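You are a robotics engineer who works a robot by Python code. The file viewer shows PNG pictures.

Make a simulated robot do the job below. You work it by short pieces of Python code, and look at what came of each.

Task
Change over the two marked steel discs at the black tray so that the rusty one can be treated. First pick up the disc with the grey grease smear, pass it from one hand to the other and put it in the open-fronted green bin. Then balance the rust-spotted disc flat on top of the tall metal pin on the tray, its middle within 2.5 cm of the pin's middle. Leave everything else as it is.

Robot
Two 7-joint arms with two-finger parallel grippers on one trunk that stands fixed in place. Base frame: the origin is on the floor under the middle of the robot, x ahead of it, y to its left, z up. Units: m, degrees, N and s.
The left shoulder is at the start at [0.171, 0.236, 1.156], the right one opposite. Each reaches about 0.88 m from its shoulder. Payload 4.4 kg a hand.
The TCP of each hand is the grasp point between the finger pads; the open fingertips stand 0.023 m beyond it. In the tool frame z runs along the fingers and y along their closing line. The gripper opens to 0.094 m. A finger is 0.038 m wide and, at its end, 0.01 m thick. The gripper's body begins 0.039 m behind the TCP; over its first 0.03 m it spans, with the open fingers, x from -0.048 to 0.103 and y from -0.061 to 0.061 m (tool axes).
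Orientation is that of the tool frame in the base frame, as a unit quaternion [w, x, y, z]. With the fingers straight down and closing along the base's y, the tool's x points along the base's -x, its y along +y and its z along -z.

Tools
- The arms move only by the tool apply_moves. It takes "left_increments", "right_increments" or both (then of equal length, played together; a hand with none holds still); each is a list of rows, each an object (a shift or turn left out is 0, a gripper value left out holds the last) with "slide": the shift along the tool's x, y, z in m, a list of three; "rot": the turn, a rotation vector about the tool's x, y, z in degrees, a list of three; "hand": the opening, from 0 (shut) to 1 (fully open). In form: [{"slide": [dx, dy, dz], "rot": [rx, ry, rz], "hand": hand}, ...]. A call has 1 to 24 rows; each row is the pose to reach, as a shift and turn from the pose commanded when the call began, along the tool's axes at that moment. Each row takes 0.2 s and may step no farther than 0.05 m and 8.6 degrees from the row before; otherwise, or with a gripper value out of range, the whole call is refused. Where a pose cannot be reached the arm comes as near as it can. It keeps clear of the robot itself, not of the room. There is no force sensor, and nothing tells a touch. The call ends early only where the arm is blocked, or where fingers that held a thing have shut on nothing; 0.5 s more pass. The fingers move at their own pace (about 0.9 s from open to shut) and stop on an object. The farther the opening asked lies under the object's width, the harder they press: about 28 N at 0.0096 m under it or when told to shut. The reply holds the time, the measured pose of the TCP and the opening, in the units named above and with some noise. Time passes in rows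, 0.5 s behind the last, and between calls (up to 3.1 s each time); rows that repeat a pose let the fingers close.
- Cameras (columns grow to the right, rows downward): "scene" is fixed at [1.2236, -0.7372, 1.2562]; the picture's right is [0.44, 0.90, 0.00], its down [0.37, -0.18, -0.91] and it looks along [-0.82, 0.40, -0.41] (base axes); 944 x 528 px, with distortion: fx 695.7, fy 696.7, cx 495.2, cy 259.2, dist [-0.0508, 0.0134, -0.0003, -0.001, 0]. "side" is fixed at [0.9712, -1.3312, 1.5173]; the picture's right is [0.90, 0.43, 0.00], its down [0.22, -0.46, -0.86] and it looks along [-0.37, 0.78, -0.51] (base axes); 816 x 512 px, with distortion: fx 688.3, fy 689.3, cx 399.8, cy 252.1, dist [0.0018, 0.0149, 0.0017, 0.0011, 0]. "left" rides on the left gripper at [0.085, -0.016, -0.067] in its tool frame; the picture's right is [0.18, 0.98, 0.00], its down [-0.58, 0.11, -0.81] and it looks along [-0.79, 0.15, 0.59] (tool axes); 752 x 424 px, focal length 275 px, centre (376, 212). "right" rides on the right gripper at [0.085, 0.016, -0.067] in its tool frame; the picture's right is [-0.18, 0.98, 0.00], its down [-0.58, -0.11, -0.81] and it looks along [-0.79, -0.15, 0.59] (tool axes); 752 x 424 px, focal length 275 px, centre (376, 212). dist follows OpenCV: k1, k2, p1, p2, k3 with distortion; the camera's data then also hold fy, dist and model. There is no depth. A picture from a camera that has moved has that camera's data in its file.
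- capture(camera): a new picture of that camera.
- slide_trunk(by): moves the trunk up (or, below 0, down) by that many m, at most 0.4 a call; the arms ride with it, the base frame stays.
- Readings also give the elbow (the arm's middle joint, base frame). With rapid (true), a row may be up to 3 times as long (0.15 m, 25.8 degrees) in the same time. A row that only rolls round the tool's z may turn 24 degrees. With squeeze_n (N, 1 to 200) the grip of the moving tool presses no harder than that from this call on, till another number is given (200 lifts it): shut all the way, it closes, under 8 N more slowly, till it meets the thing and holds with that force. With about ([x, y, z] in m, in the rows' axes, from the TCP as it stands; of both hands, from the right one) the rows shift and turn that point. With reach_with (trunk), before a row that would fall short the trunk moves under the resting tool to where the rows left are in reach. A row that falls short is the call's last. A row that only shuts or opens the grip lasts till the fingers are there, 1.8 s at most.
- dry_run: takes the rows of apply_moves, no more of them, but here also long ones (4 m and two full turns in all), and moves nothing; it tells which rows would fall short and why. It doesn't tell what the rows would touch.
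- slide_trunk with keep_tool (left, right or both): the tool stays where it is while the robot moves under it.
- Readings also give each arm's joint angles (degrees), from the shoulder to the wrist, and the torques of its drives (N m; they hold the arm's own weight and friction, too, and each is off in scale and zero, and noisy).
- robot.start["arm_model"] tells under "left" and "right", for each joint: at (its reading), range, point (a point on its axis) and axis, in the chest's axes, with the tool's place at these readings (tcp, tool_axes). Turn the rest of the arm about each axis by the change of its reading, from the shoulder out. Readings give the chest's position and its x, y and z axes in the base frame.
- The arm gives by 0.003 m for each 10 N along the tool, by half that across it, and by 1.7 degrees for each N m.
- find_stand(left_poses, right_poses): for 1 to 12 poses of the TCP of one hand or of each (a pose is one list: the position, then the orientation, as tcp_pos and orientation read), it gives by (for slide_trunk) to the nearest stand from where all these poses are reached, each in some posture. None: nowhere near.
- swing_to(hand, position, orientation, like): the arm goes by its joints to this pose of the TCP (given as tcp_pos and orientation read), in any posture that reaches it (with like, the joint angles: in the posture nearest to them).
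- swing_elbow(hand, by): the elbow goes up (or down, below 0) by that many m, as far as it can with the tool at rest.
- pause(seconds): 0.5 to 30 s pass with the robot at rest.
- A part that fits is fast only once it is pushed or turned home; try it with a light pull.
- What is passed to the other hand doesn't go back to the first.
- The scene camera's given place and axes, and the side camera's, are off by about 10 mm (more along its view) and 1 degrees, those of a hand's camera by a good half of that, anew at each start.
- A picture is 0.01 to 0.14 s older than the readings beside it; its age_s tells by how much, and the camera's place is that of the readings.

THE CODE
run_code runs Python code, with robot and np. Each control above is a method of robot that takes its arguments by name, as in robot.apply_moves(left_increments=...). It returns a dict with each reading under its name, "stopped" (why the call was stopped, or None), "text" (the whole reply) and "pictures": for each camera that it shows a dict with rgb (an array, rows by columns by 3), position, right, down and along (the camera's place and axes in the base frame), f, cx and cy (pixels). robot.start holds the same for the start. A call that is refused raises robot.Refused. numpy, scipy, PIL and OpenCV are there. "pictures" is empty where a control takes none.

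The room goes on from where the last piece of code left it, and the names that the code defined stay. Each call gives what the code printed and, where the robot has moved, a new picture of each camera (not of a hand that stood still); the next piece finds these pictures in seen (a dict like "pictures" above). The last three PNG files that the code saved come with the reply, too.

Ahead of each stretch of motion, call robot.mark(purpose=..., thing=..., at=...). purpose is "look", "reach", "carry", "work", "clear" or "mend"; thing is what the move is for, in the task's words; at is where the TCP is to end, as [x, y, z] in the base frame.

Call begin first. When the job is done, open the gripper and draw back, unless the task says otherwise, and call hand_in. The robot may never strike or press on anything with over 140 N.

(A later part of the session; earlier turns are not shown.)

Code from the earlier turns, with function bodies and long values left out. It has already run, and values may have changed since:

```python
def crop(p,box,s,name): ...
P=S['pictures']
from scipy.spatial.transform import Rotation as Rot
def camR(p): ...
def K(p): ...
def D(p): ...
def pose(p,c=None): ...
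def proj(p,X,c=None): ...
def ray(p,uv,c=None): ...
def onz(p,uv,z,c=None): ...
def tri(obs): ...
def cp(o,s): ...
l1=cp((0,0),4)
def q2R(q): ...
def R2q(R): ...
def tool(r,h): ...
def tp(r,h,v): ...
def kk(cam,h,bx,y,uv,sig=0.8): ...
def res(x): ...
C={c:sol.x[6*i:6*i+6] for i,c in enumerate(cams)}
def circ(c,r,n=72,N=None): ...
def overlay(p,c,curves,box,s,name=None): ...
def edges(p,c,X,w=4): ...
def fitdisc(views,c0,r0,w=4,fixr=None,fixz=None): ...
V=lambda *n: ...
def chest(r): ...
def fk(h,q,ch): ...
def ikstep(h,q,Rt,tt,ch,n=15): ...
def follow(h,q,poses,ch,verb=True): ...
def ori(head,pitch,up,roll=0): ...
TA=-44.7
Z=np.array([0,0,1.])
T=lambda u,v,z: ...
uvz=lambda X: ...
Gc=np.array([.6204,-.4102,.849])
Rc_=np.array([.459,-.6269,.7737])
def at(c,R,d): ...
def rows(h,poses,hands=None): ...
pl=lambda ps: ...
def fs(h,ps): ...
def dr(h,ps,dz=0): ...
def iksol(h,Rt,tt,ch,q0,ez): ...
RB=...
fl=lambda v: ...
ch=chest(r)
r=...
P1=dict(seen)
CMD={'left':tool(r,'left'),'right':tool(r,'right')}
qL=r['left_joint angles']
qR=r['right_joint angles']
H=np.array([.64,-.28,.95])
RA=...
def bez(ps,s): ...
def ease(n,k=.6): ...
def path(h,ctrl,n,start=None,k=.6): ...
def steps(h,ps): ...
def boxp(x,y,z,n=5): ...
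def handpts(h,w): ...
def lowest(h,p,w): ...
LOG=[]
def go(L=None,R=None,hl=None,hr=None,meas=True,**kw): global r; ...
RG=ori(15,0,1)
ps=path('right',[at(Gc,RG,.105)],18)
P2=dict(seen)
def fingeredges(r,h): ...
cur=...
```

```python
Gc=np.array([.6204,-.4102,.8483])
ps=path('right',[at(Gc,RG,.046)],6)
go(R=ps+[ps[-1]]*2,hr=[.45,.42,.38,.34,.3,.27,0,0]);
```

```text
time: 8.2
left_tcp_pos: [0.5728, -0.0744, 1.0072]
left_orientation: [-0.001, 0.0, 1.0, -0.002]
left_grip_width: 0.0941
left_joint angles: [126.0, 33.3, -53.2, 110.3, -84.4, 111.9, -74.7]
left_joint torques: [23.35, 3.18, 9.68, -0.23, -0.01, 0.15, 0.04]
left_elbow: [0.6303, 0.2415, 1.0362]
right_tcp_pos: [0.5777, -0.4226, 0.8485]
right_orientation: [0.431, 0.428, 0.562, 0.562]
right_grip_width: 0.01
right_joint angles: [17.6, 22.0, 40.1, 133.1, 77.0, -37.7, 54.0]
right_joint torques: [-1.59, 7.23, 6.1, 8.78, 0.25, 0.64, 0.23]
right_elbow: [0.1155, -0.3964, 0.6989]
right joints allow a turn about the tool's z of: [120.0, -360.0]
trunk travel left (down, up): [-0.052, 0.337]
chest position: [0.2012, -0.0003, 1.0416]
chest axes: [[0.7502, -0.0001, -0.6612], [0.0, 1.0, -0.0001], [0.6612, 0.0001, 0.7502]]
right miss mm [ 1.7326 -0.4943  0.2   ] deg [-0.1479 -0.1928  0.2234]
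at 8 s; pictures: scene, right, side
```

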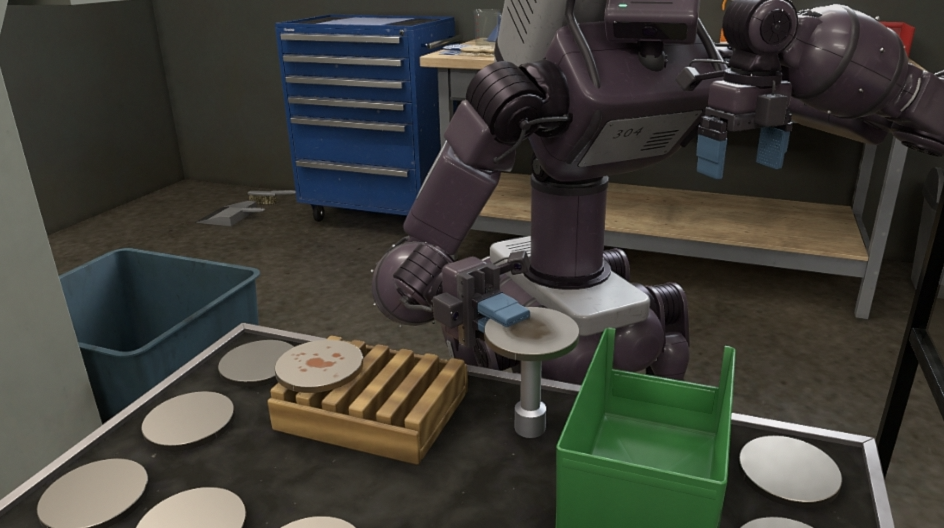

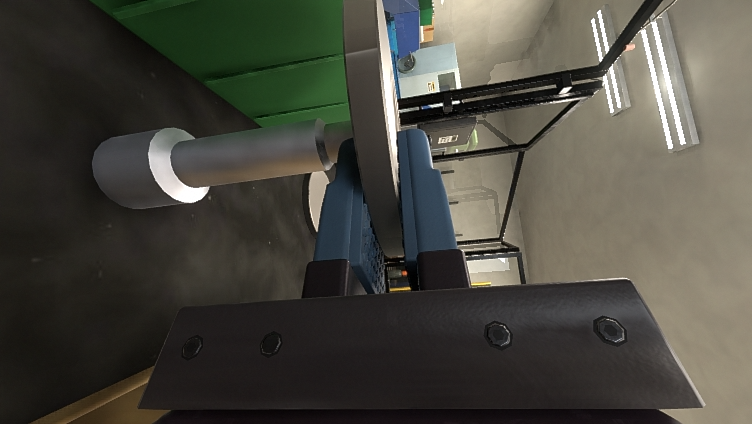

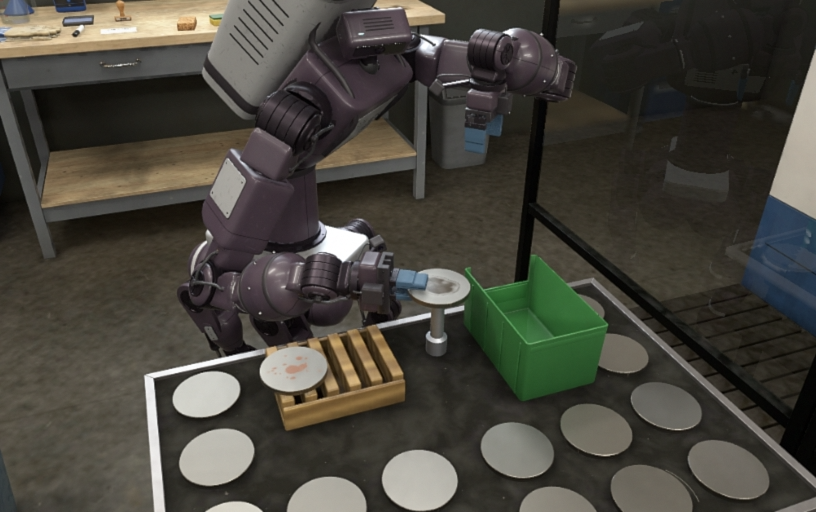

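```python
P3=dict(seen);r3=r
H=np.array([.66,-.29,.95]);RHr=ori(40,0,1);RHl=ori(-78,0,-1)
pr=path('right',[(CMD['right'][0],CMD['right'][1]+.07*Z),at([.63,-.38,.95],ori(24,0,1),.045),at(H,RHr,.045)],16,k=.85)
plf=path('left',[at(H,RHl,.11)],16)
print(steps('right',pr),steps('left',plf))
robot.mark(purpose='carry',thing='disc with the grey grease smear',at=fl(pr[-1][1]))
go(L=plf,R=pr,hl=[.5]*16,meas=False);
```

```text
(np.float64(0.014403750008630145), np.float64(2.864428394938515)) (np.float64(0.011299184900928393), np.float64(7.316548563663402))
time: 12.0
left_tcp_pos: [0.6409, -0.1803, 0.9458]
left_orientation: [0.072, -0.077, 0.705, -0.702]
left_grip_width: 0.0463
left_joint angles: [87.0, 27.5, -43.5, 112.8, -133.0, 29.7, -82.4]
left_joint torques: [20.32, -0.26, 7.93, 5.93, 0.04, -0.84, -0.11]
left_elbow: [0.5392, 0.276, 0.7961]
right_tcp_pos: [0.6261, -0.3176, 0.9483]
right_orientation: [0.3, 0.302, 0.639, 0.641]
right_grip_width: 0.01
right_joint angles: [33.1, 38.4, 33.0, 135.2, 82.6, -48.9, 67.7]
right_joint torques: [7.2, 10.16, 10.72, 9.28, 0.83, 3.48, 0.23]
right_elbow: [0.243, -0.4675, 0.7203]
left joints allow a turn about the tool's z of: [130.0, -140.0]
right joints allow a turn about the tool's z of: [110.0, -240.0]
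trunk travel left (down, up): [-0.052, 0.337]
chest position: [0.203, -0.0011, 1.0408]
chest axes: [[0.749, 0.0002, -0.6625], [0.0, 1.0, 0.0002], [0.6625, -0.0001, 0.749]]
left miss mm [ 3.7703  2.1038 -4.2   ] deg [0.1993 0.4281 0.0901]
right miss mm [ 0.572   1.3254 -1.7   ] deg [ 0.2153  0.0784 -0.3764]
at 12 s; pictures: scene, right, left, side
```

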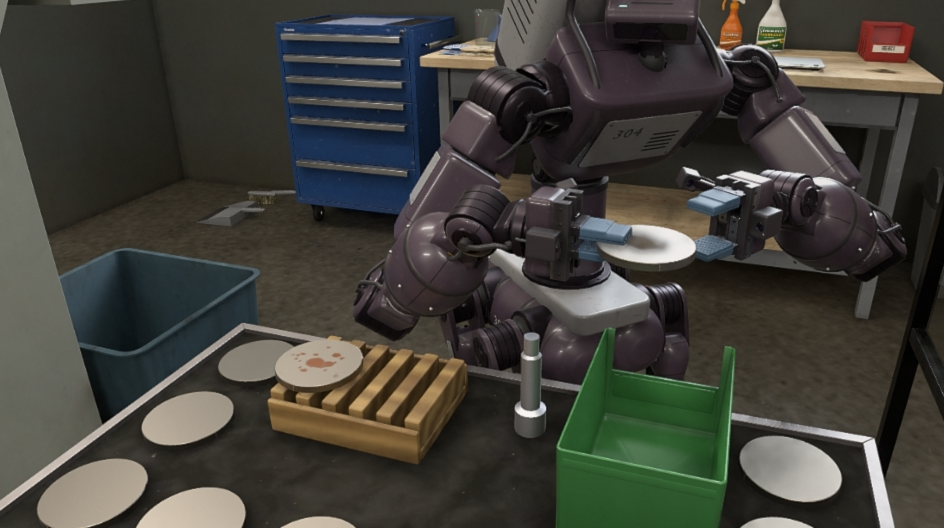

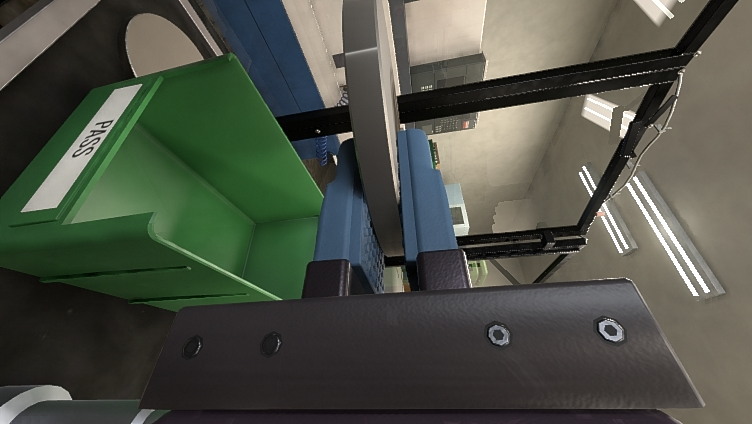

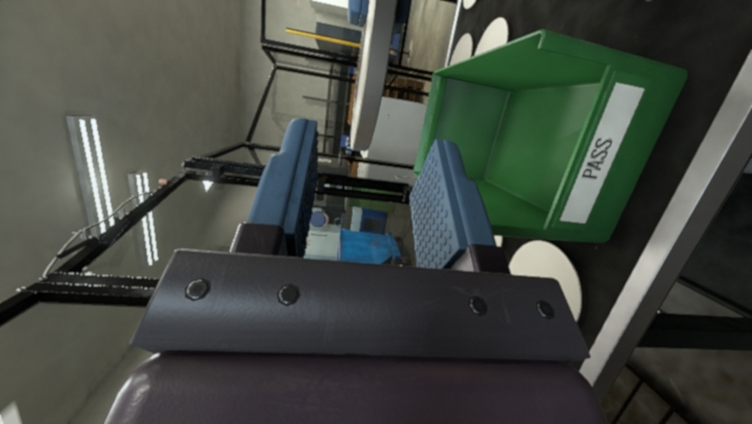

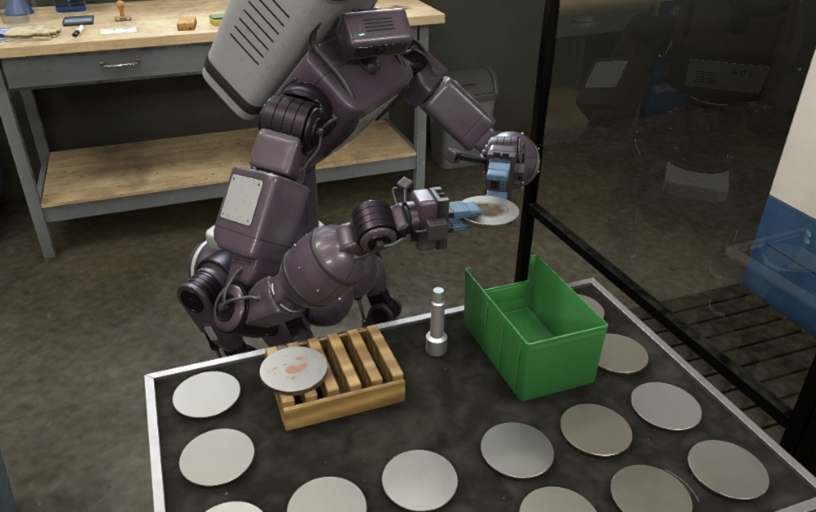

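```python
P4=dict(seen);r4=r
Dc=tp(r,'right',tool(r3,'right')[0].T@(Gc-tool(r3,'right')[1]));print(Dc)
cur=[circ(Dc+[0,0,.005],.0546),circ(Dc-[0,0,.005],.0546),circ([.6204,-.4102,.8433],.008,24),fingeredges(r,'right'),fingeredges(r,'left')]
overlay(P4['scene'],C['scene'],cur,(500,170,760,370),5,'a.png')
overlay(P4['side'],C['side'],cur,(400,140,540,320),6,'b.png')
def line(a,b,n=30): return np.linspace(a,b,n)
BIN=[line(T(.6755,.2228,.838),T(.9046,.2209,.838)),line(T(.675,.3687,.838),T(.905,.368,.838)),line(T(.9046,.2209,.838),T(.905,.368,.838)),line(T(.676,.2228,.783),T(.676,.3687,.783)),line(T(.676,.2228,.714),T(.676,.3687,.714)),line(T(.901,.225,.718),T(.901,.365,.718))]
overlay(P4['left'],C['left'],cur+BIN,(240,0,720,280),3,'c.png');
```

```text
[ 0.6599 -0.2887  0.9481]
at 12 s; pictures: a.png, b.png, c.png
```

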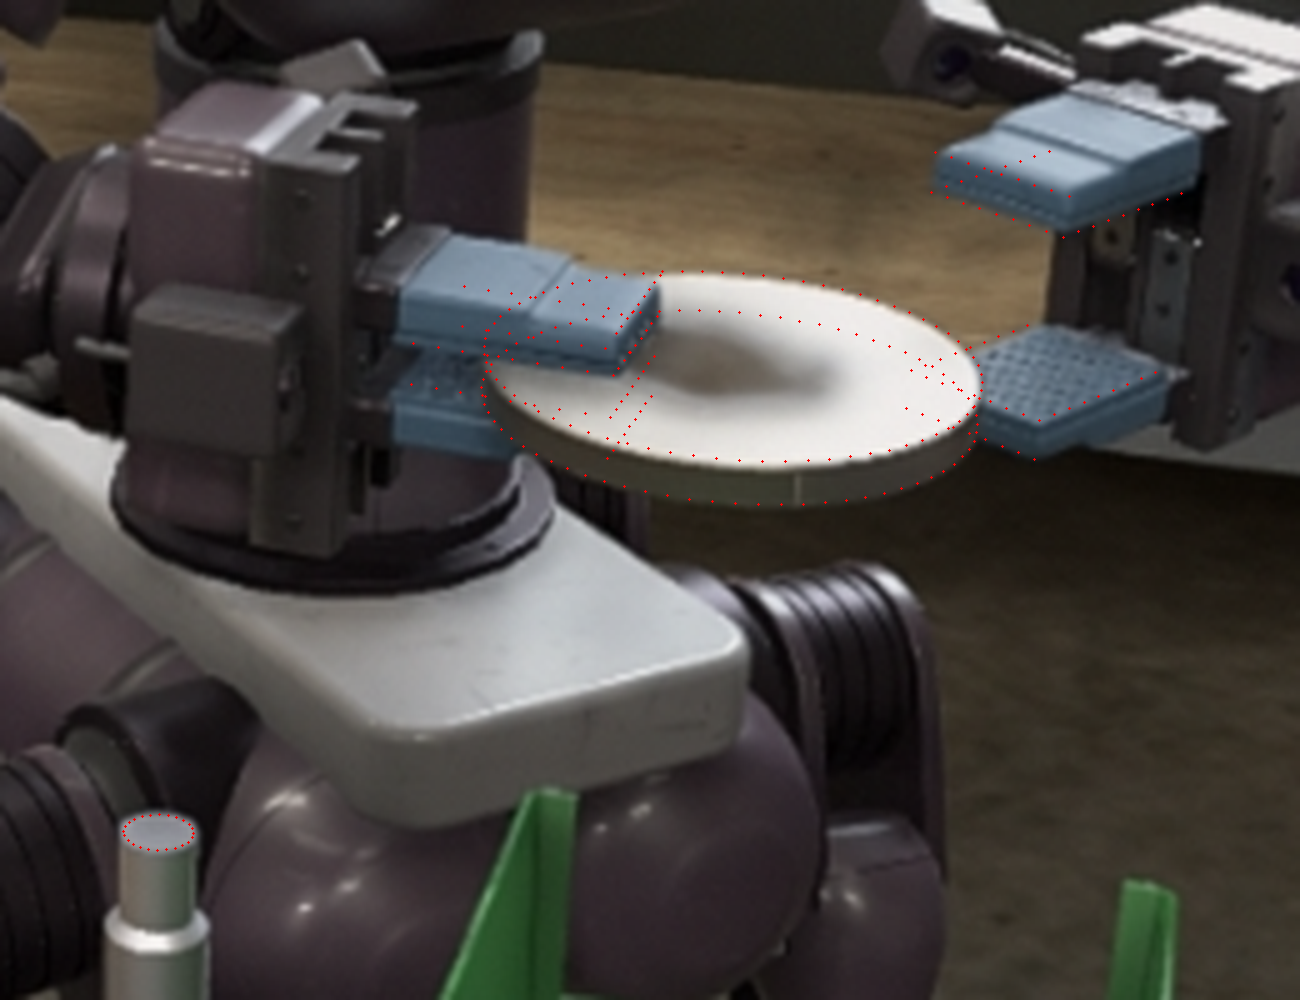

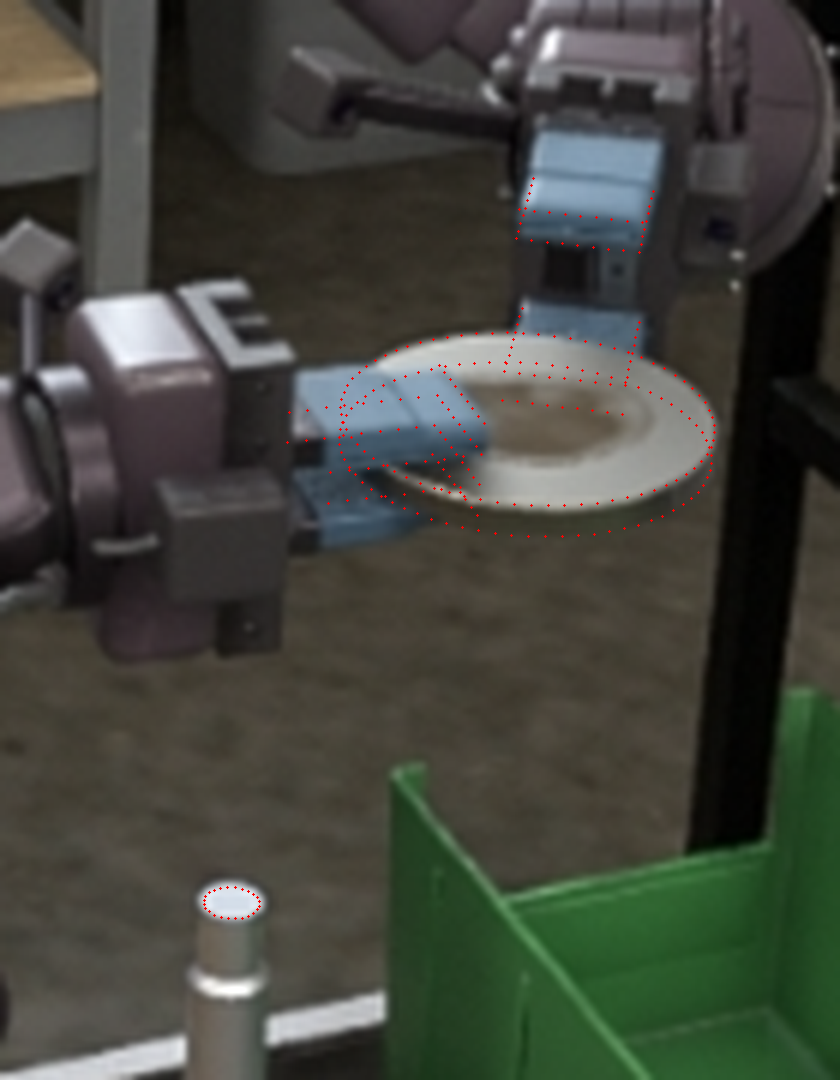

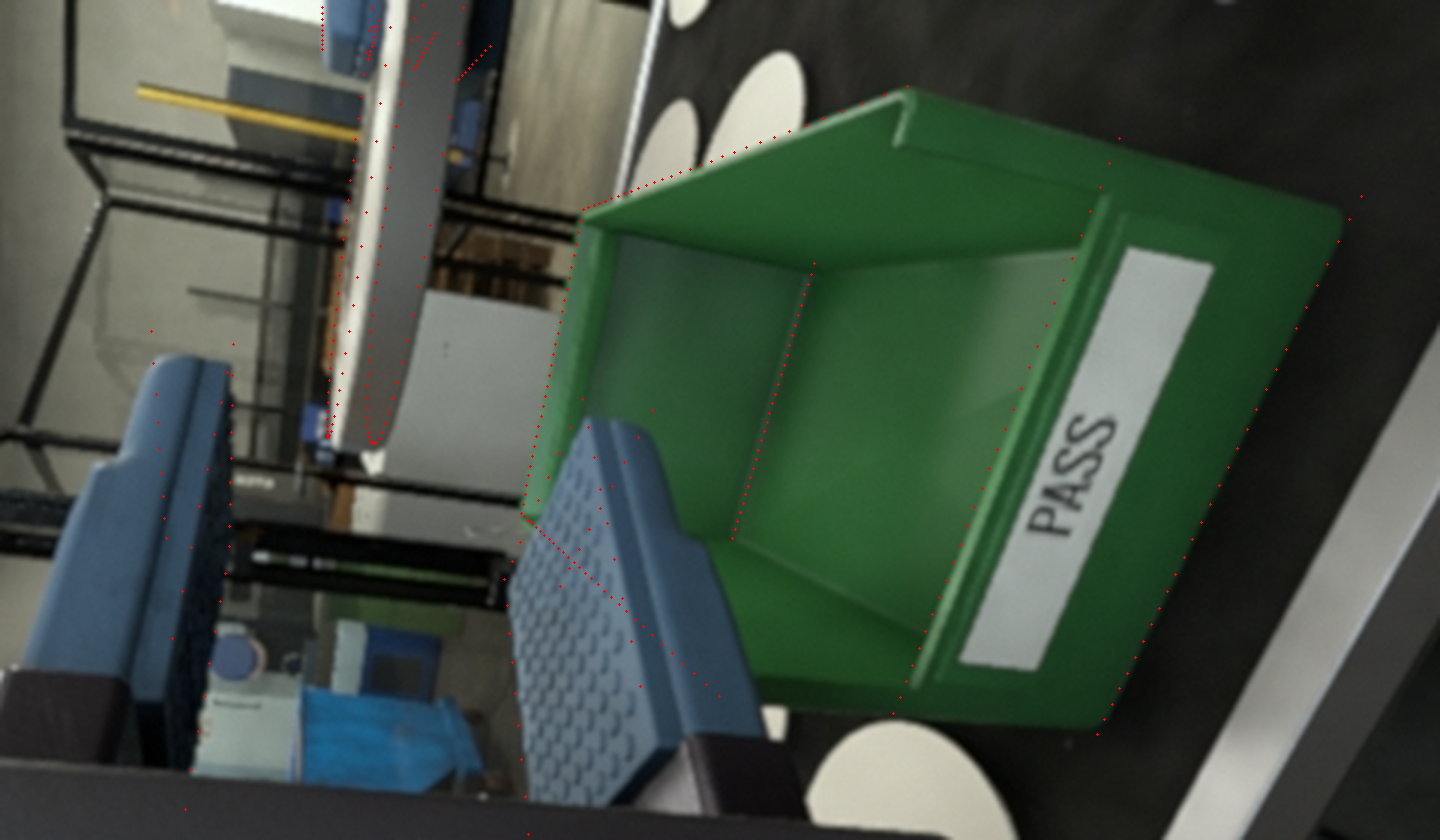

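```python
CMD={'left':tool(r,'left'),'right':tool(r,'right')}
Dc=Dc-[0,0,.0004]
ps=path('left',[at(Dc,RHl,.049)],6)
robot.mark(purpose='reach',thing='disc with the grey grease smear',at=fl(ps[-1][1]))
go(L=ps+[ps[-1]]*2,hl=[.48,.44,.39,.34,.3,.27,0,0],meas=False);
```

```text
time: 14.8
left_tcp_pos: [0.6495, -0.2411, 0.9493]
left_orientation: [0.074, -0.074, 0.704, -0.703]
left_grip_width: 0.0099
left_joint angles: [91.0, 19.6, -45.3, 103.8, -135.6, 28.9, -83.4]
left_joint torques: [22.97, -2.66, 8.65, 7.9, -0.21, -1.32, -0.03]
left_elbow: [0.5447, 0.2226, 0.7996]
right_tcp_pos: [0.6258, -0.3177, 0.9486]
right_orientation: [0.301, 0.3, 0.639, 0.641]
right_grip_width: 0.01
right_joint angles: [33.1, 38.3, 33.0, 135.2, 82.9, -48.8, 67.4]
right_joint torques: [6.67, 10.4, 9.92, 8.13, 0.47, 2.79, 0.37]
right_elbow: [0.2419, -0.4682, 0.722]
left joints allow a turn about the tool's z of: [130.0, -110.0]
trunk travel left (down, up): [-0.052, 0.337]
chest position: [0.203, -0.0011, 1.0408]
chest axes: [[0.749, 0.0001, -0.6626], [0.0, 1.0, 0.0002], [0.6626, -0.0002, 0.749]]
left miss mm [-0.1744 -0.3627  1.6489] deg [0.0806 0.0085 0.0095]
at 15 s; pictures: scene, left, side
```

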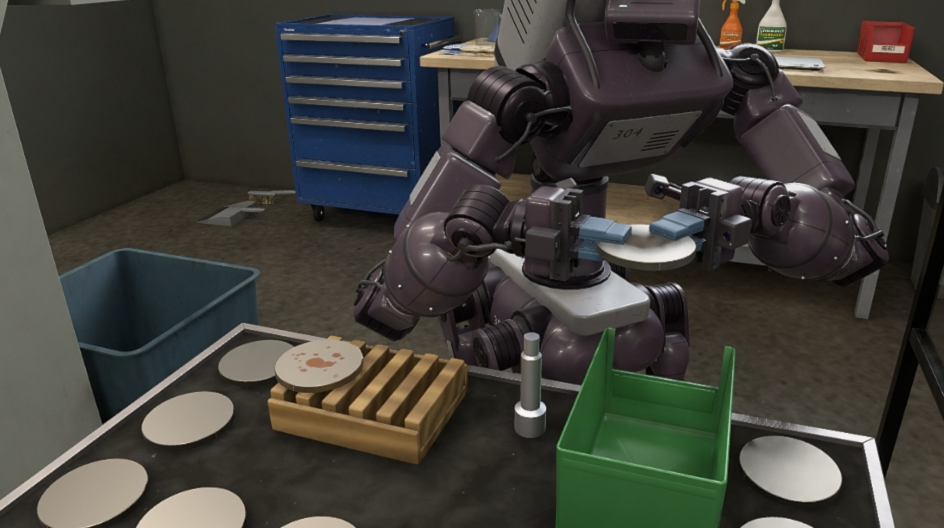

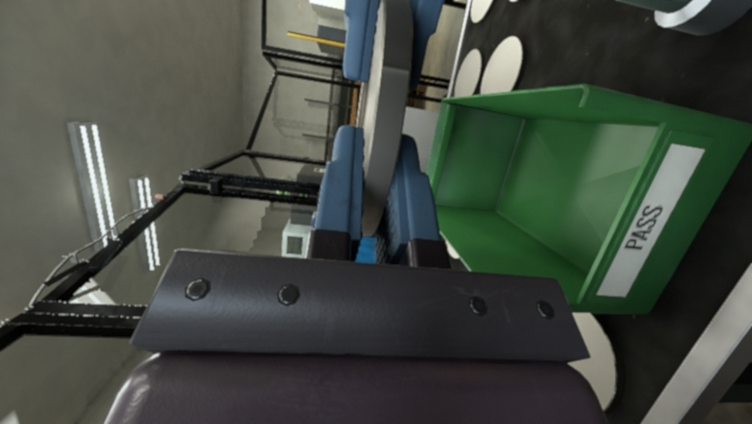

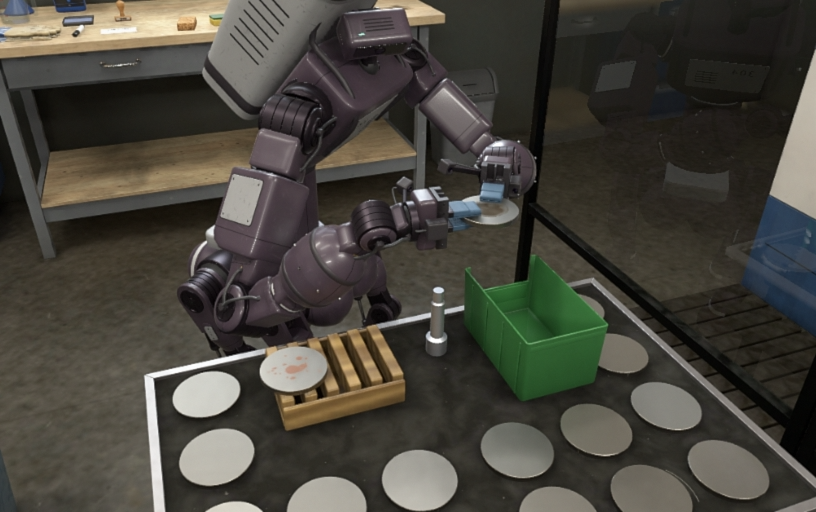

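```python
P5=dict(seen);r5=r
R0,t0=CMD['right']
ps=path('right',[(R0,t0-.16*R0[:,2]),(ori(45,5,1),T(.74,-.12,.935))],12,k=.85)
print(steps('right',ps))
robot.mark(purpose='clear',thing='disc with the grey grease smear',at=fl(ps[-1][1]))
go(R=[CMD['right']]+ps,hr=[.45]*13,meas=False);
```

```text
(np.float64(0.0408801294196667), np.float64(1.1551600079935973))
time: 18.4
left_tcp_pos: [0.6497, -0.2412, 0.9489]
left_orientation: [0.075, -0.073, 0.707, -0.7]
left_grip_width: 0.0099
left_joint angles: [91.0, 19.7, -45.5, 103.6, -135.4, 28.9, -83.5]
left_joint torques: [25.5, -3.64, 11.25, 8.35, -0.06, -2.3, -0.03]
left_elbow: [0.546, 0.225, 0.8035]
right_tcp_pos: [0.4416, -0.6071, 0.9352]
right_orientation: [0.26, 0.28, 0.682, 0.623]
right_grip_width: 0.0417
right_joint angles: [11.7, 40.7, 74.2, 103.8, 130.7, -88.3, 32.2]
right_joint torques: [-6.11, 14.07, 10.13, 7.28, 0.8, 0.87, 0.22]
right_elbow: [0.1085, -0.5094, 0.7868]
right joints allow a turn about the tool's z of: [170.0, -220.0]
trunk travel left (down, up): [-0.052, 0.337]
chest position: [0.2015, 0.0007, 1.0432]
chest axes: [[0.7515, 0.0001, -0.6597], [0.0, 1.0, 0.0002], [0.6597, -0.0002, 0.7515]]
right miss mm [ 0.0158 -1.292   0.2   ] deg [-0.2622 -0.2049  0.0556]
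at 18 s; pictures: scene, right, side
```

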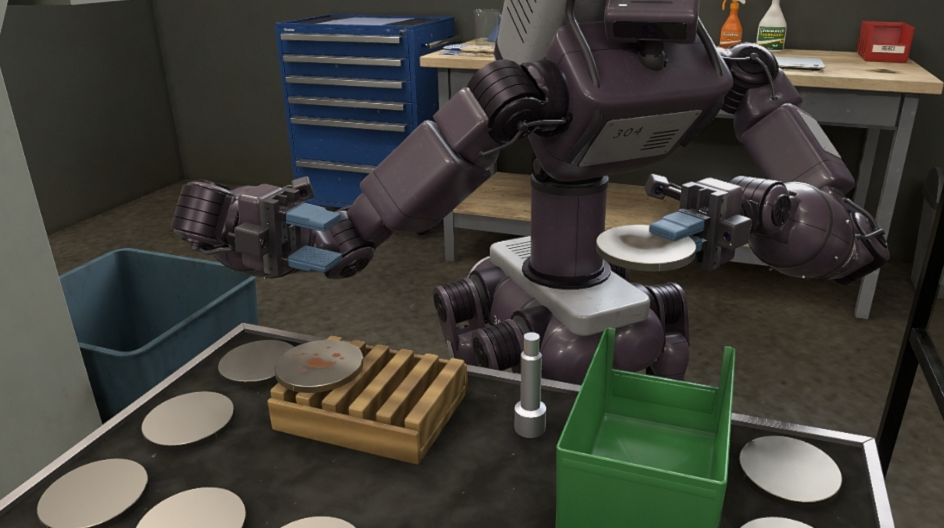

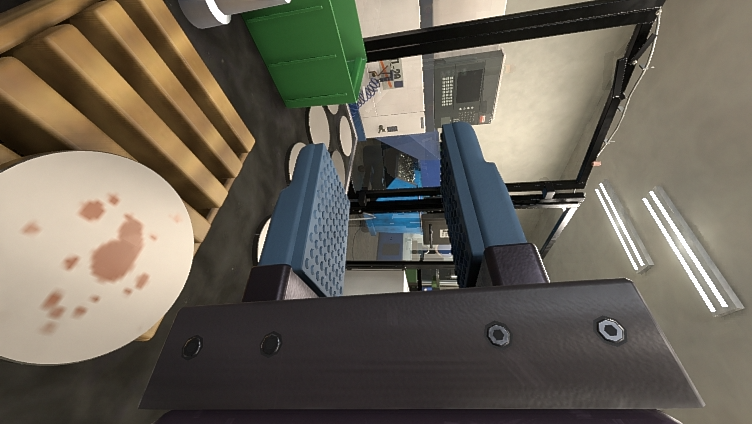

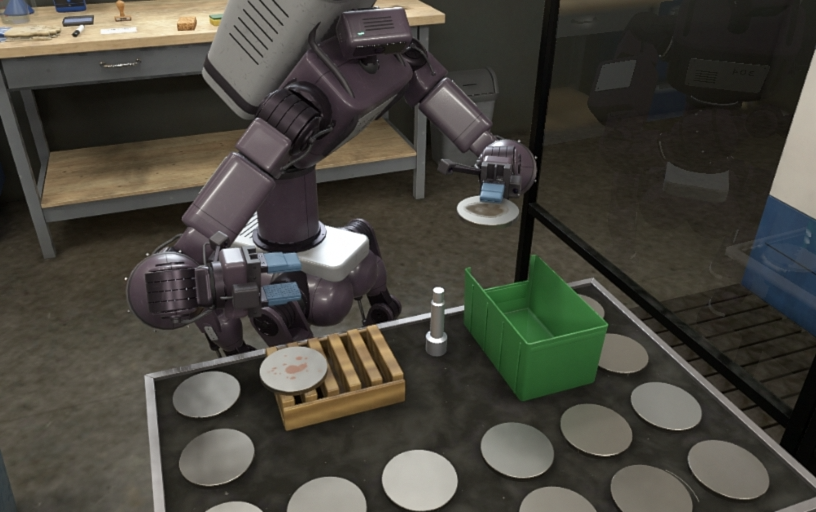

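```python
P6=dict(seen);r6=r
P6['left']=robot.capture(camera='left')['pictures']['left']
OBS={'rw':((.674,.906),(.220,.226),(.71,.838)),'lw':((.674,.906),(.364,.370),(.71,.838)),'bw':((.896,.906),(.22,.37),(.71,.838)),'lip':((.672,.680),(.22,.37),(.71,.782)),
'p1':((.674,.680),(.22,.235),(.71,.838)),'p2':((.674,.680),(.356,.37),(.71,.838)),'floor':((.63,1.3),(-.355,.545),(.6,.718)),'pin':((.717,.742),(.132,.157),(.71,.844))}
def clear(h,p,w,obs=OBS,disc=None,top=3):
    hp=handpts(h,w)
    if disc is not None:
        a=np.linspace(0,6.283,48);hp['disc']=np.array([[disc[0]+.0546*np.cos(t),y,disc[2]+.0546*np.sin(t)] for t in a for y in(-.005,.005)])
    o=[]
    for k,v in hp.items():
        X=uvz(v@p[0].T+p[1])
        for n,b in obs.items():
            b=np.array(b);q=np.maximum(b[:,0]-X,X-b[:,1]);d=np.linalg.norm(np.maximum(q,0),axis=1)+np.minimum(q.max(1),0)
            o.append((round(float(d.min())*1e3,1),k,n))
    return sorted(o)[:top]
dL=tool(r5,'left')[0].T@(Dc-tool(r5,'left')[1]);dL[1]=0;print(dL)
CMD['left']=tool(r,'left')
for pt,u in((45,.77),(45,.78),(45,.79),(42,.78),(42,.79),(42,.80),(50,.77),(50,.78)):
    Rb=ori(TA,pt,-1);z0=.719+.1036*np.sin(np.radians(pt))+.005*np.cos(np.radians(pt))
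    ps=path('left',[(Rb,T(u-.03,.293,.89))],10)+[(Rb,T(u,.293,z0))]
    print(pt,u,round(z0,4),dr('left',ps),clear('left',ps[-1],.01,disc=dL,top=5))
Dn=tp(r,'left',dL)
cur=[circ(Dn+[0,0,.005],.0546),circ(Dn-[0,0,.005],.0546),fingeredges(r,'left')]
overlay(P6['scene'],C['scene'],cur,(560,170,760,300),5,'a.png')
overlay(P6['left'],C['left'],cur+BIN,(240,0,752,320),3,'c.png');
```

```text
[-0.0002  0.      0.0487]
45 0.77 0.7958 every row is in reach [(1.2, 'disc', 'floor'), (6.0, 'cam', 'rw'), (12.6, 'disc', 'rw'), (16.3, 'disc', 'lw'), (22.3, 'brk', 'rw')]
45 0.78 0.7958 every row is in reach [(1.2, 'disc', 'floor'), (6.0, 'cam', 'rw'), (12.6, 'disc', 'rw'), (16.3, 'disc', 'lw'), (22.3, 'brk', 'rw')]
45 0.79 0.7958 row 11 (row 11: the arm would meet the robot's body; short by 0.037 m and 0.0 degrees; no clear posture reaches the last pose from here; it does with the tool turned by [-11.0, -11.0, 0.0] degrees about the base axes) [(1.2, 'disc', 'floor'), (6.0, 'cam', 'rw'), (12.6, 'disc', 'rw'), (16.3, 'disc', 'lw'), (22.3, 'brk', 'rw')]
42 0.78 0.792 every row is in reach [(1.2, 'disc', 'floor'), (6.0, 'cam', 'rw'), (12.6, 'disc', 'rw'), (15.9, 'brk', 'rw'), (16.3, 'disc', 'lw')]
42 0.79 0.792 row 11 (row 11: the arm would meet the robot's body; short by 0.008 m and 0.0 degrees; no clear posture reaches the last pose from here; it does with the tool turned by [-11.0, -11.0, 0.0] degrees about the base axes) [(1.2, 'disc', 'floor'), (6.0, 'cam', 'rw'), (12.6, 'disc', 'rw'), (15.9, 'brk', 'rw'), (16.3, 'disc', 'lw')]
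42 0.8 0.792 row 11 (row 11: the arm would meet the robot's body; short by 0.057 m and 0.0 degrees; no clear posture reaches the last pose from here; it does with the tool turned by [-11.0, -11.0, 0.0] degrees about the base axes) [(1.2, 'disc', 'floor'), (6.0, 'cam', 'rw'), (12.6, 'disc', 'rw'), (15.9, 'brk', 'rw'), (15.9, 'disc', 'bw')]
50 0.77 0.8016 every row is in reach [(1.3, 'disc', 'floor'), (10.0, 'cam', 'rw'), (12.6, 'disc', 'rw'), (16.3, 'disc', 'lw'), (23.0, 'box', 'lw')]
50 0.78 0.8016 row 11 (row 11: the arm would meet the robot's body; short by 0.054 m and 0.0 degrees; no clear posture reaches the last pose from here; it does with the tool turned by [-11.0, -11.0, 0.0] degrees about the base axes) [(1.3, 'disc', 'floor'), (10.0, 'cam', 'rw'), (12.6, 'disc', 'rw'), (16.3, 'disc', 'lw'), (23.0, 'box', 'lw')]
at 18 s; pictures: scene, side, a.png, c.png
```

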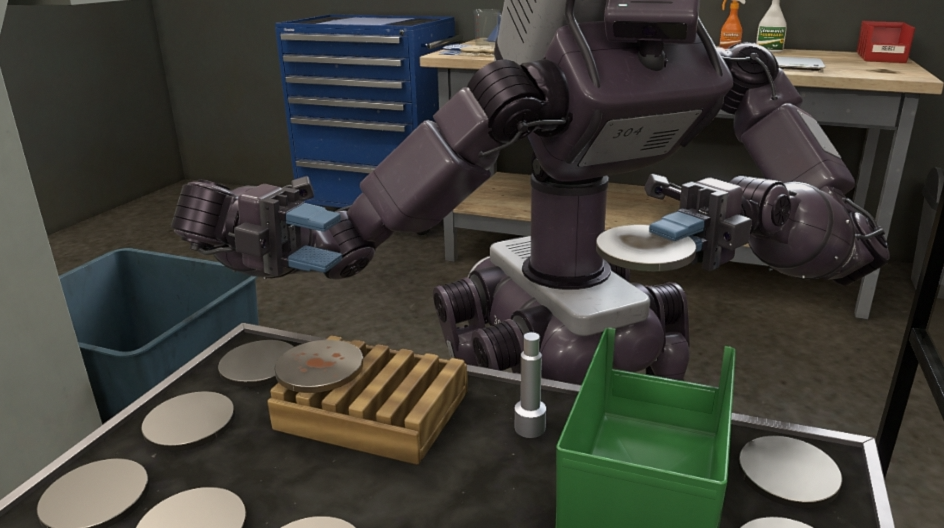

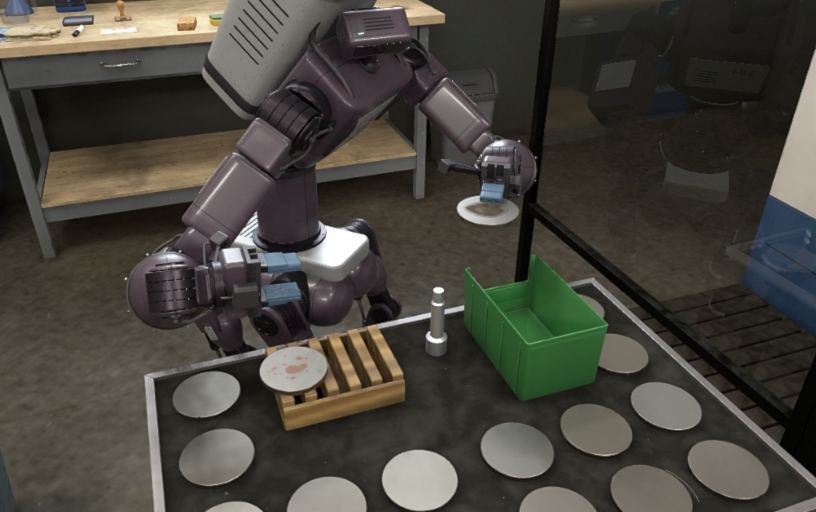

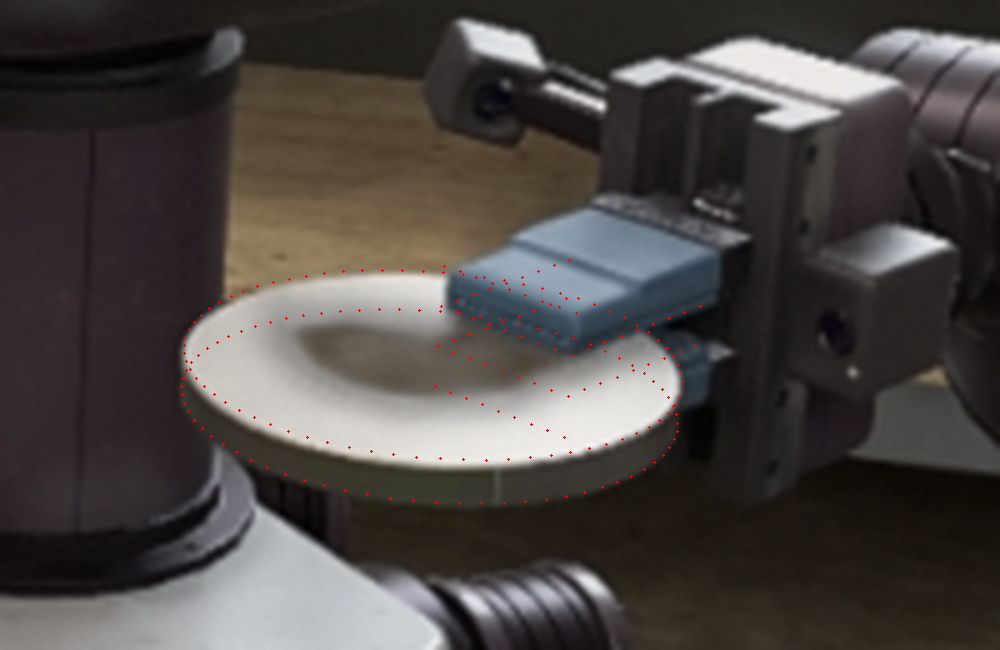

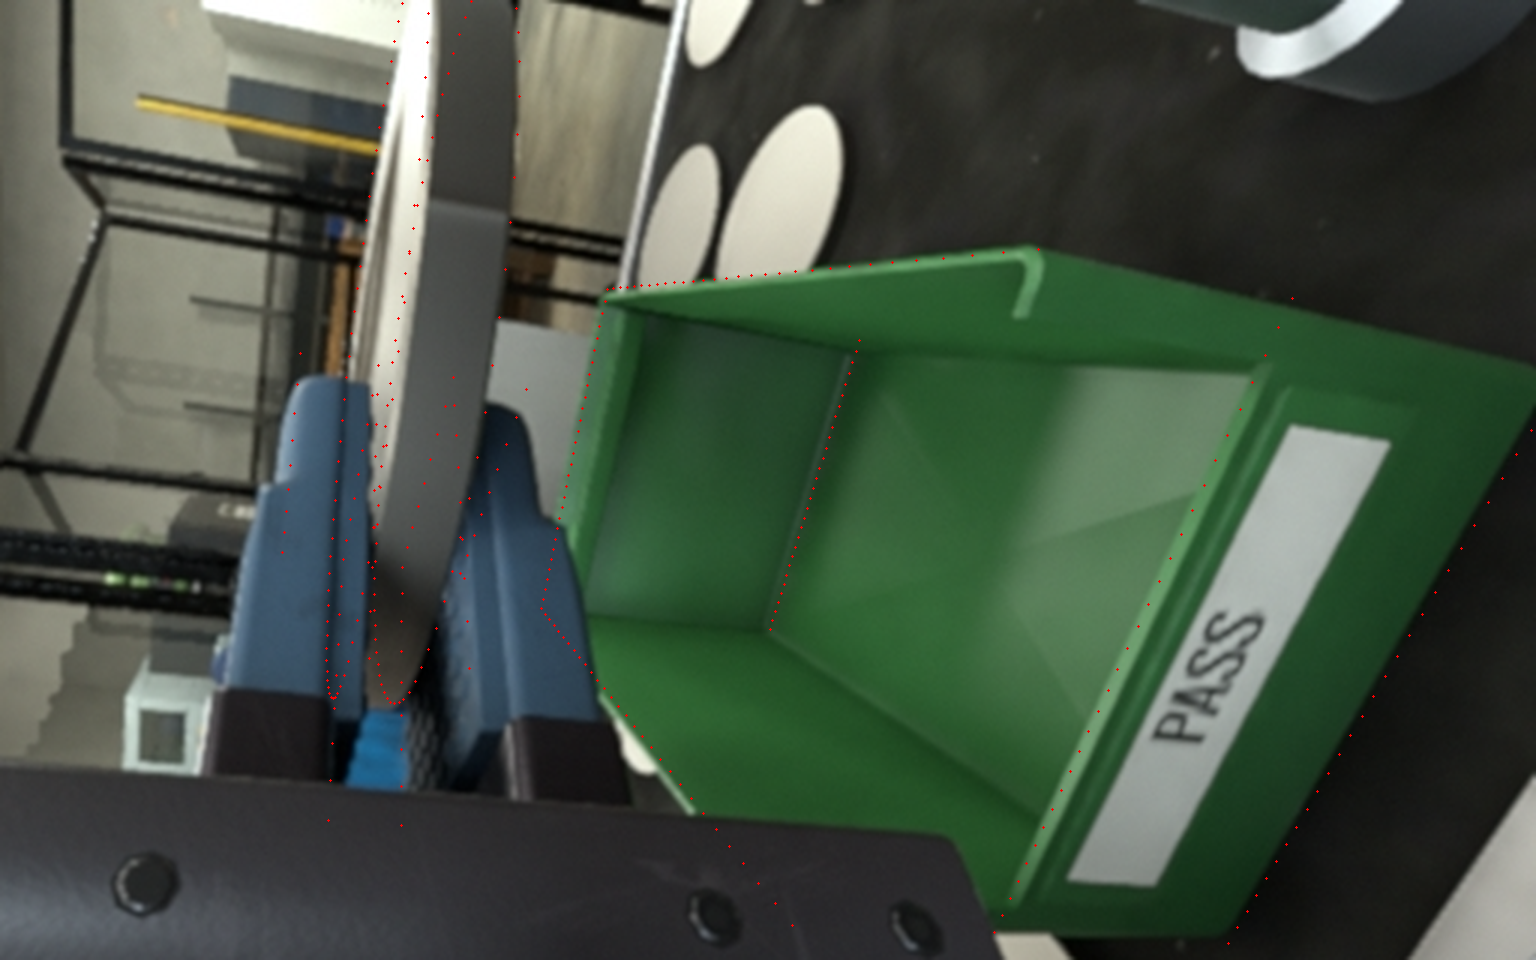

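```python
l6=cp((240,0),3)
print('floor',uvz(tri([(P6['left'],l6(770,630),C['left']),(P['left'],l1(780,530),C['left']),(P4['left'],l6(733,540),C['left'])])),uvz(tri([(P6['left'],l6(852,355),C['left']),(P['left'],l1(462,315),C['left']),(P4['left'],l6(808,272),C['left'])])))
vb=.290
pin_=(ori(TA,44,-1),T(.777,vb,.7952))
pin_path=path('left',[(ori(TA,28,-1),T(.69,vb,.94)),(ori(TA,44,-1),T(.762,vb,.875)),pin_],18,k=.85)
print(steps('left',pin_path))
for p in pin_path: print(uvz(p[1]),clear('left',p,.01,disc=dL))
rel=path('left',[(ori(TA,47,-1),T(.772,vb,.785)),(ori(TA,52,-1),T(.760,vb,.788))],6,start=pin_)
out=path('left',[(ori(TA,52,-1),T(.735,vb,.82)),(ori(TA,50,-1),T(.69,vb,.92)),(ori(-55,35,-1),T(.58,.38,.97))],12,start=rel[-1],k=.85)
for p in rel+out: print(uvz(p[1]),clear('left',p,.094,top=4))
print(dr('left',pin_path[1::2]+rel+out[1::2]))
```

```text
floor [0.9072 0.3656 0.7147] [0.9038 0.2298 0.7183]
(np.float64(0.018408807941109405), np.float64(5.9873200118642105))
[0.6343 0.2858 0.9484] [(91.8, 'rail', 'p2'), (94.5, 'rail', 'lw'), (96.3, 'body', 'p2')]
[0.6396 0.2861 0.9473] [(91.2, 'rail', 'p2'), (93.9, 'rail', 'lw'), (96.5, 'body', 'p2')]
[0.6472 0.2866 0.9453] [(89.7, 'disc', 'rw'), (89.9, 'rail', 'p2'), (92.7, 'rail', 'lw')]
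[0.6568 0.2872 0.9419] [(80.4, 'disc', 'rw'), (87.5, 'rail', 'p2'), (89.6, 'disc', 'p1')]
[0.668  0.2877 0.937 ] [(69.5, 'disc', 'rw'), (83.7, 'rail', 'p2'), (84.0, 'f+', 'p1')]
[0.6805 0.2883 0.9302] [(57.3, 'disc', 'rw'), (74.1, 'disc', 'lw'), (78.0, 'f+', 'p1')]
[0.6938 0.2887 0.9215] [(44.5, 'disc', 'rw'), (60.4, 'disc', 'lw'), (71.7, 'rail', 'p2')]
[0.7073 0.2891 0.9109] [(31.5, 'disc', 'rw'), (46.4, 'disc', 'lw'), (64.0, 'rail', 'p2')]
[0.7206 0.2894 0.8986] [(19.8, 'disc', 'rw'), (33.7, 'disc', 'lw'), (54.7, 'rail', 'p1')]
[0.733  0.2897 0.8851] [(11.0, 'disc', 'rw'), (24.2, 'disc', 'lw'), (44.3, 'rail', 'p1')]
[0.7442 0.2898 0.8706] [(8.4, 'disc', 'rw'), (20.5, 'disc', 'lw'), (36.4, 'rail', 'p1')]
[0.7537 0.2899 0.8559] [(9.0, 'disc', 'rw'), (19.8, 'disc', 'lw'), (30.1, 'body', 'p1')]
[0.7615 0.29   0.8414] [(9.4, 'disc', 'rw'), (19.5, 'disc', 'lw'), (26.1, 'body', 'p1')]
[0.7675 0.29   0.8279] [(9.5, 'disc', 'rw'), (19.4, 'disc', 'lw'), (25.3, 'body', 'p1')]
[0.7718 0.29   0.8159] [(9.6, 'disc', 'rw'), (19.3, 'disc', 'lw'), (20.0, 'cam', 'rw')]
[0.7746 0.29   0.8061] [(9.6, 'disc', 'rw'), (12.2, 'cam', 'rw'), (12.9, 'disc', 'floor')]
[0.7762 0.29   0.799 ] [(5.7, 'disc', 'floor'), (9.1, 'cam', 'rw'), (9.6, 'disc', 'rw')]
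[0.777  0.29   0.7952] [(1.9, 'disc', 'floor'), (9.0, 'cam', 'rw'), (9.6, 'disc', 'rw')]
[0.7758 0.29   0.7931] [(9.0, 'cam', 'rw'), (17.6, 'f+', 'lip'), (18.4, 'f+', 'floor'), (19.8, 'brk', 'rw')]
[0.7735 0.29   0.7904] [(9.0, 'cam', 'rw'), (15.0, 'f+', 'lip'), (16.2, 'f+', 'floor'), (18.3, 'brk', 'rw')]
[0.7703 0.29   0.7883] [(9.0, 'cam', 'rw'), (11.7, 'f+', 'lip'), (14.8, 'f+', 'floor'), (17.6, 'brk', 'rw')]
[0.7663 0.29   0.7874] [(8.3, 'f+', 'lip'), (9.0, 'cam', 'rw'), (14.8, 'f+', 'floor'), (18.2, 'brk', 'rw')]
[0.7626 0.29   0.7875] [(6.9, 'f+', 'lip'), (9.0, 'cam', 'rw'), (15.7, 'f+', 'floor'), (18.5, 'body', 'lip')]
[0.76  0.29  0.788] [(5.9, 'f+', 'lip'), (9.0, 'cam', 'rw'), (16.8, 'f+', 'floor'), (17.7, 'rail', 'lip')]
[0.7578 0.29   0.791 ] [(6.2, 'f+', 'lip'), (9.0, 'cam', 'rw'), (17.8, 'rail', 'lip'), (19.8, 'f+', 'floor')]
[0.7529 0.2901 0.7979] [(7.1, 'f+', 'lip'), (10.6, 'cam', 'rw'), (19.4, 'rail', 'lip'), (22.3, 'box', 'p2')]
[0.7453 0.2904 0.8097] [(8.1, 'f+', 'lip'), (19.2, 'cam', 'rw'), (22.5, 'box', 'p2'), (25.5, 'body', 'p1')]
[0.7344 0.2918 0.8265] [(9.5, 'f+', 'lip'), (22.7, 'box', 'p2'), (24.9, 'box', 'lw'), (29.2, 'body', 'p1')]
[0.7201 0.295  0.8479] [(15.9, 'f+', 'lip'), (30.0, 'box', 'p2'), (34.1, 'box', 'lw'), (39.9, 'rail', 'p2')]
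[0.7019 0.3012 0.8722] [(35.2, 'f+', 'p2'), (35.5, 'f+', 'lip'), (43.2, 'f+', 'lw'), (47.6, 'f+', 'p1')]
[0.6802 0.3112 0.8973] [(29.7, 'f+', 'p2'), (36.8, 'f+', 'lw'), (60.3, 'f+', 'p1'), (62.0, 'f+', 'lip')]
[0.6559 0.325  0.9208] [(48.3, 'f+', 'p2'), (50.8, 'f+', 'lw'), (87.0, 'f+', 'p1'), (90.5, 'f+', 'lip')]
[0.6308 0.3414 0.9407] [(75.9, 'f+', 'p2'), (76.0, 'f+', 'lw'), (117.1, 'f+', 'lip'), (118.7, 'f+', 'p1')]
[0.6075 0.3583 0.9557] [(100.7, 'f+', 'lw'), (100.7, 'f+', 'p2'), (139.9, 'f+', 'lip'), (141.0, 'f-', 'lw')]
[0.5895 0.3723 0.9655] [(120.0, 'f+', 'lw'), (120.0, 'f+', 'p2'), (156.3, 'f-', 'lw'), (156.3, 'f-', 'p2')]
[0.58 0.38 0.97] [(130.0, 'f+', 'lw'), (130.0, 'f+', 'p2'), (164.6, 'f-', 'lw'), (164.6, 'f-', 'p2')]
every row is in reach
at 18 s; pictures: scene, side
```

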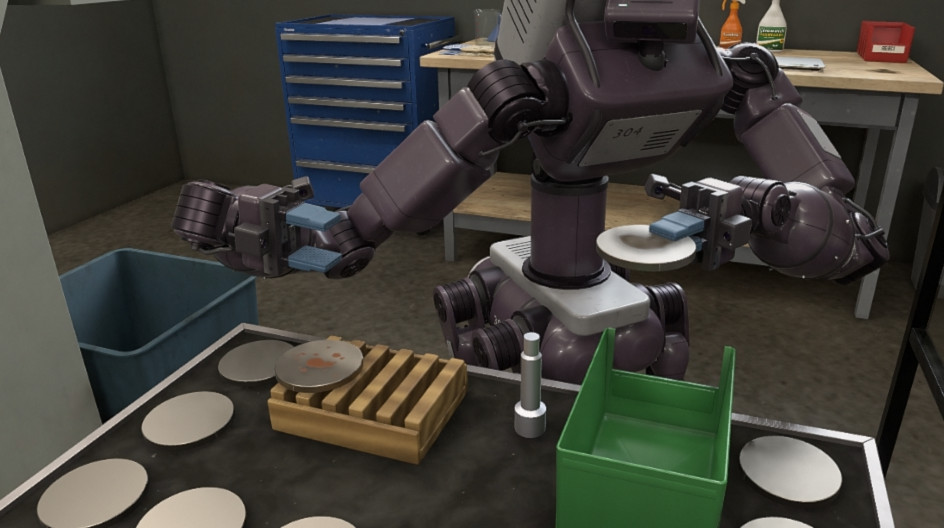

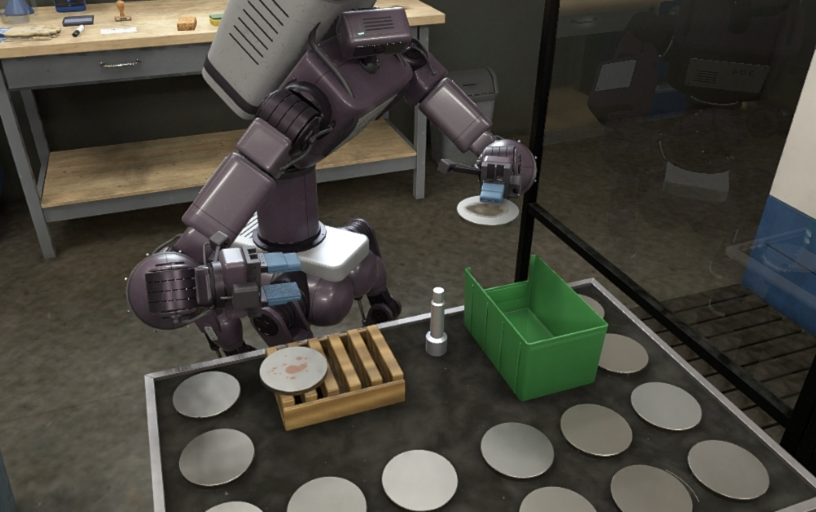

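```python
vb=.291
pin_=(ori(TA,44,-1),T(.777,vb,.7938))
pin_path=path('left',[(ori(TA,28,-1),T(.69,vb+.004,.94)),(ori(TA,44,-1),T(.762,vb+.002,.875)),pin_],18,k=.85)
robot.mark(purpose='carry',thing='disc with the grey grease smear',at=fl(pin_[1]))
go(L=pin_path,meas=False);print(uvz(r['left_tcp_pos']))
```

```text
time: 23.2
left_tcp_pos: [0.7554, -0.3437, 0.7962]
left_orientation: [0.149, -0.355, 0.849, -0.362]
left_grip_width: 0.0099
left_joint angles: [111.5, 0.6, -60.0, 56.8, -148.1, 55.5, -52.5]
left_joint torques: [30.05, -1.58, 9.94, 6.71, -0.91, -1.27, 0.02]
left_elbow: [0.5574, 0.0659, 0.8984]
right_tcp_pos: [0.4415, -0.6084, 0.9351]
right_orientation: [0.26, 0.28, 0.683, 0.623]
right_grip_width: 0.0417
right_joint angles: [11.8, 40.8, 74.3, 103.7, 130.8, -88.3, 32.2]
right_joint torques: [-5.65, 13.7, 9.9, 7.05, 0.81, 0.76, 0.21]
right_elbow: [0.1082, -0.5111, 0.7828]
left joints allow a turn about the tool's z of: [0.0, -40.0]
trunk travel left (down, up): [-0.052, 0.337]
chest position: [0.2013, 0.0001, 1.0423]
chest axes: [[0.7496, 0.0002, -0.6619], [0.0, 1.0, 0.0002], [0.6619, -0.0002, 0.7496]]
left miss mm [-1.579 -4.005  2.4  ] deg [-0.2264  0.0985 -0.0143]
[0.7787 0.287  0.7962]
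at 23 s; pictures: scene, left, side
```

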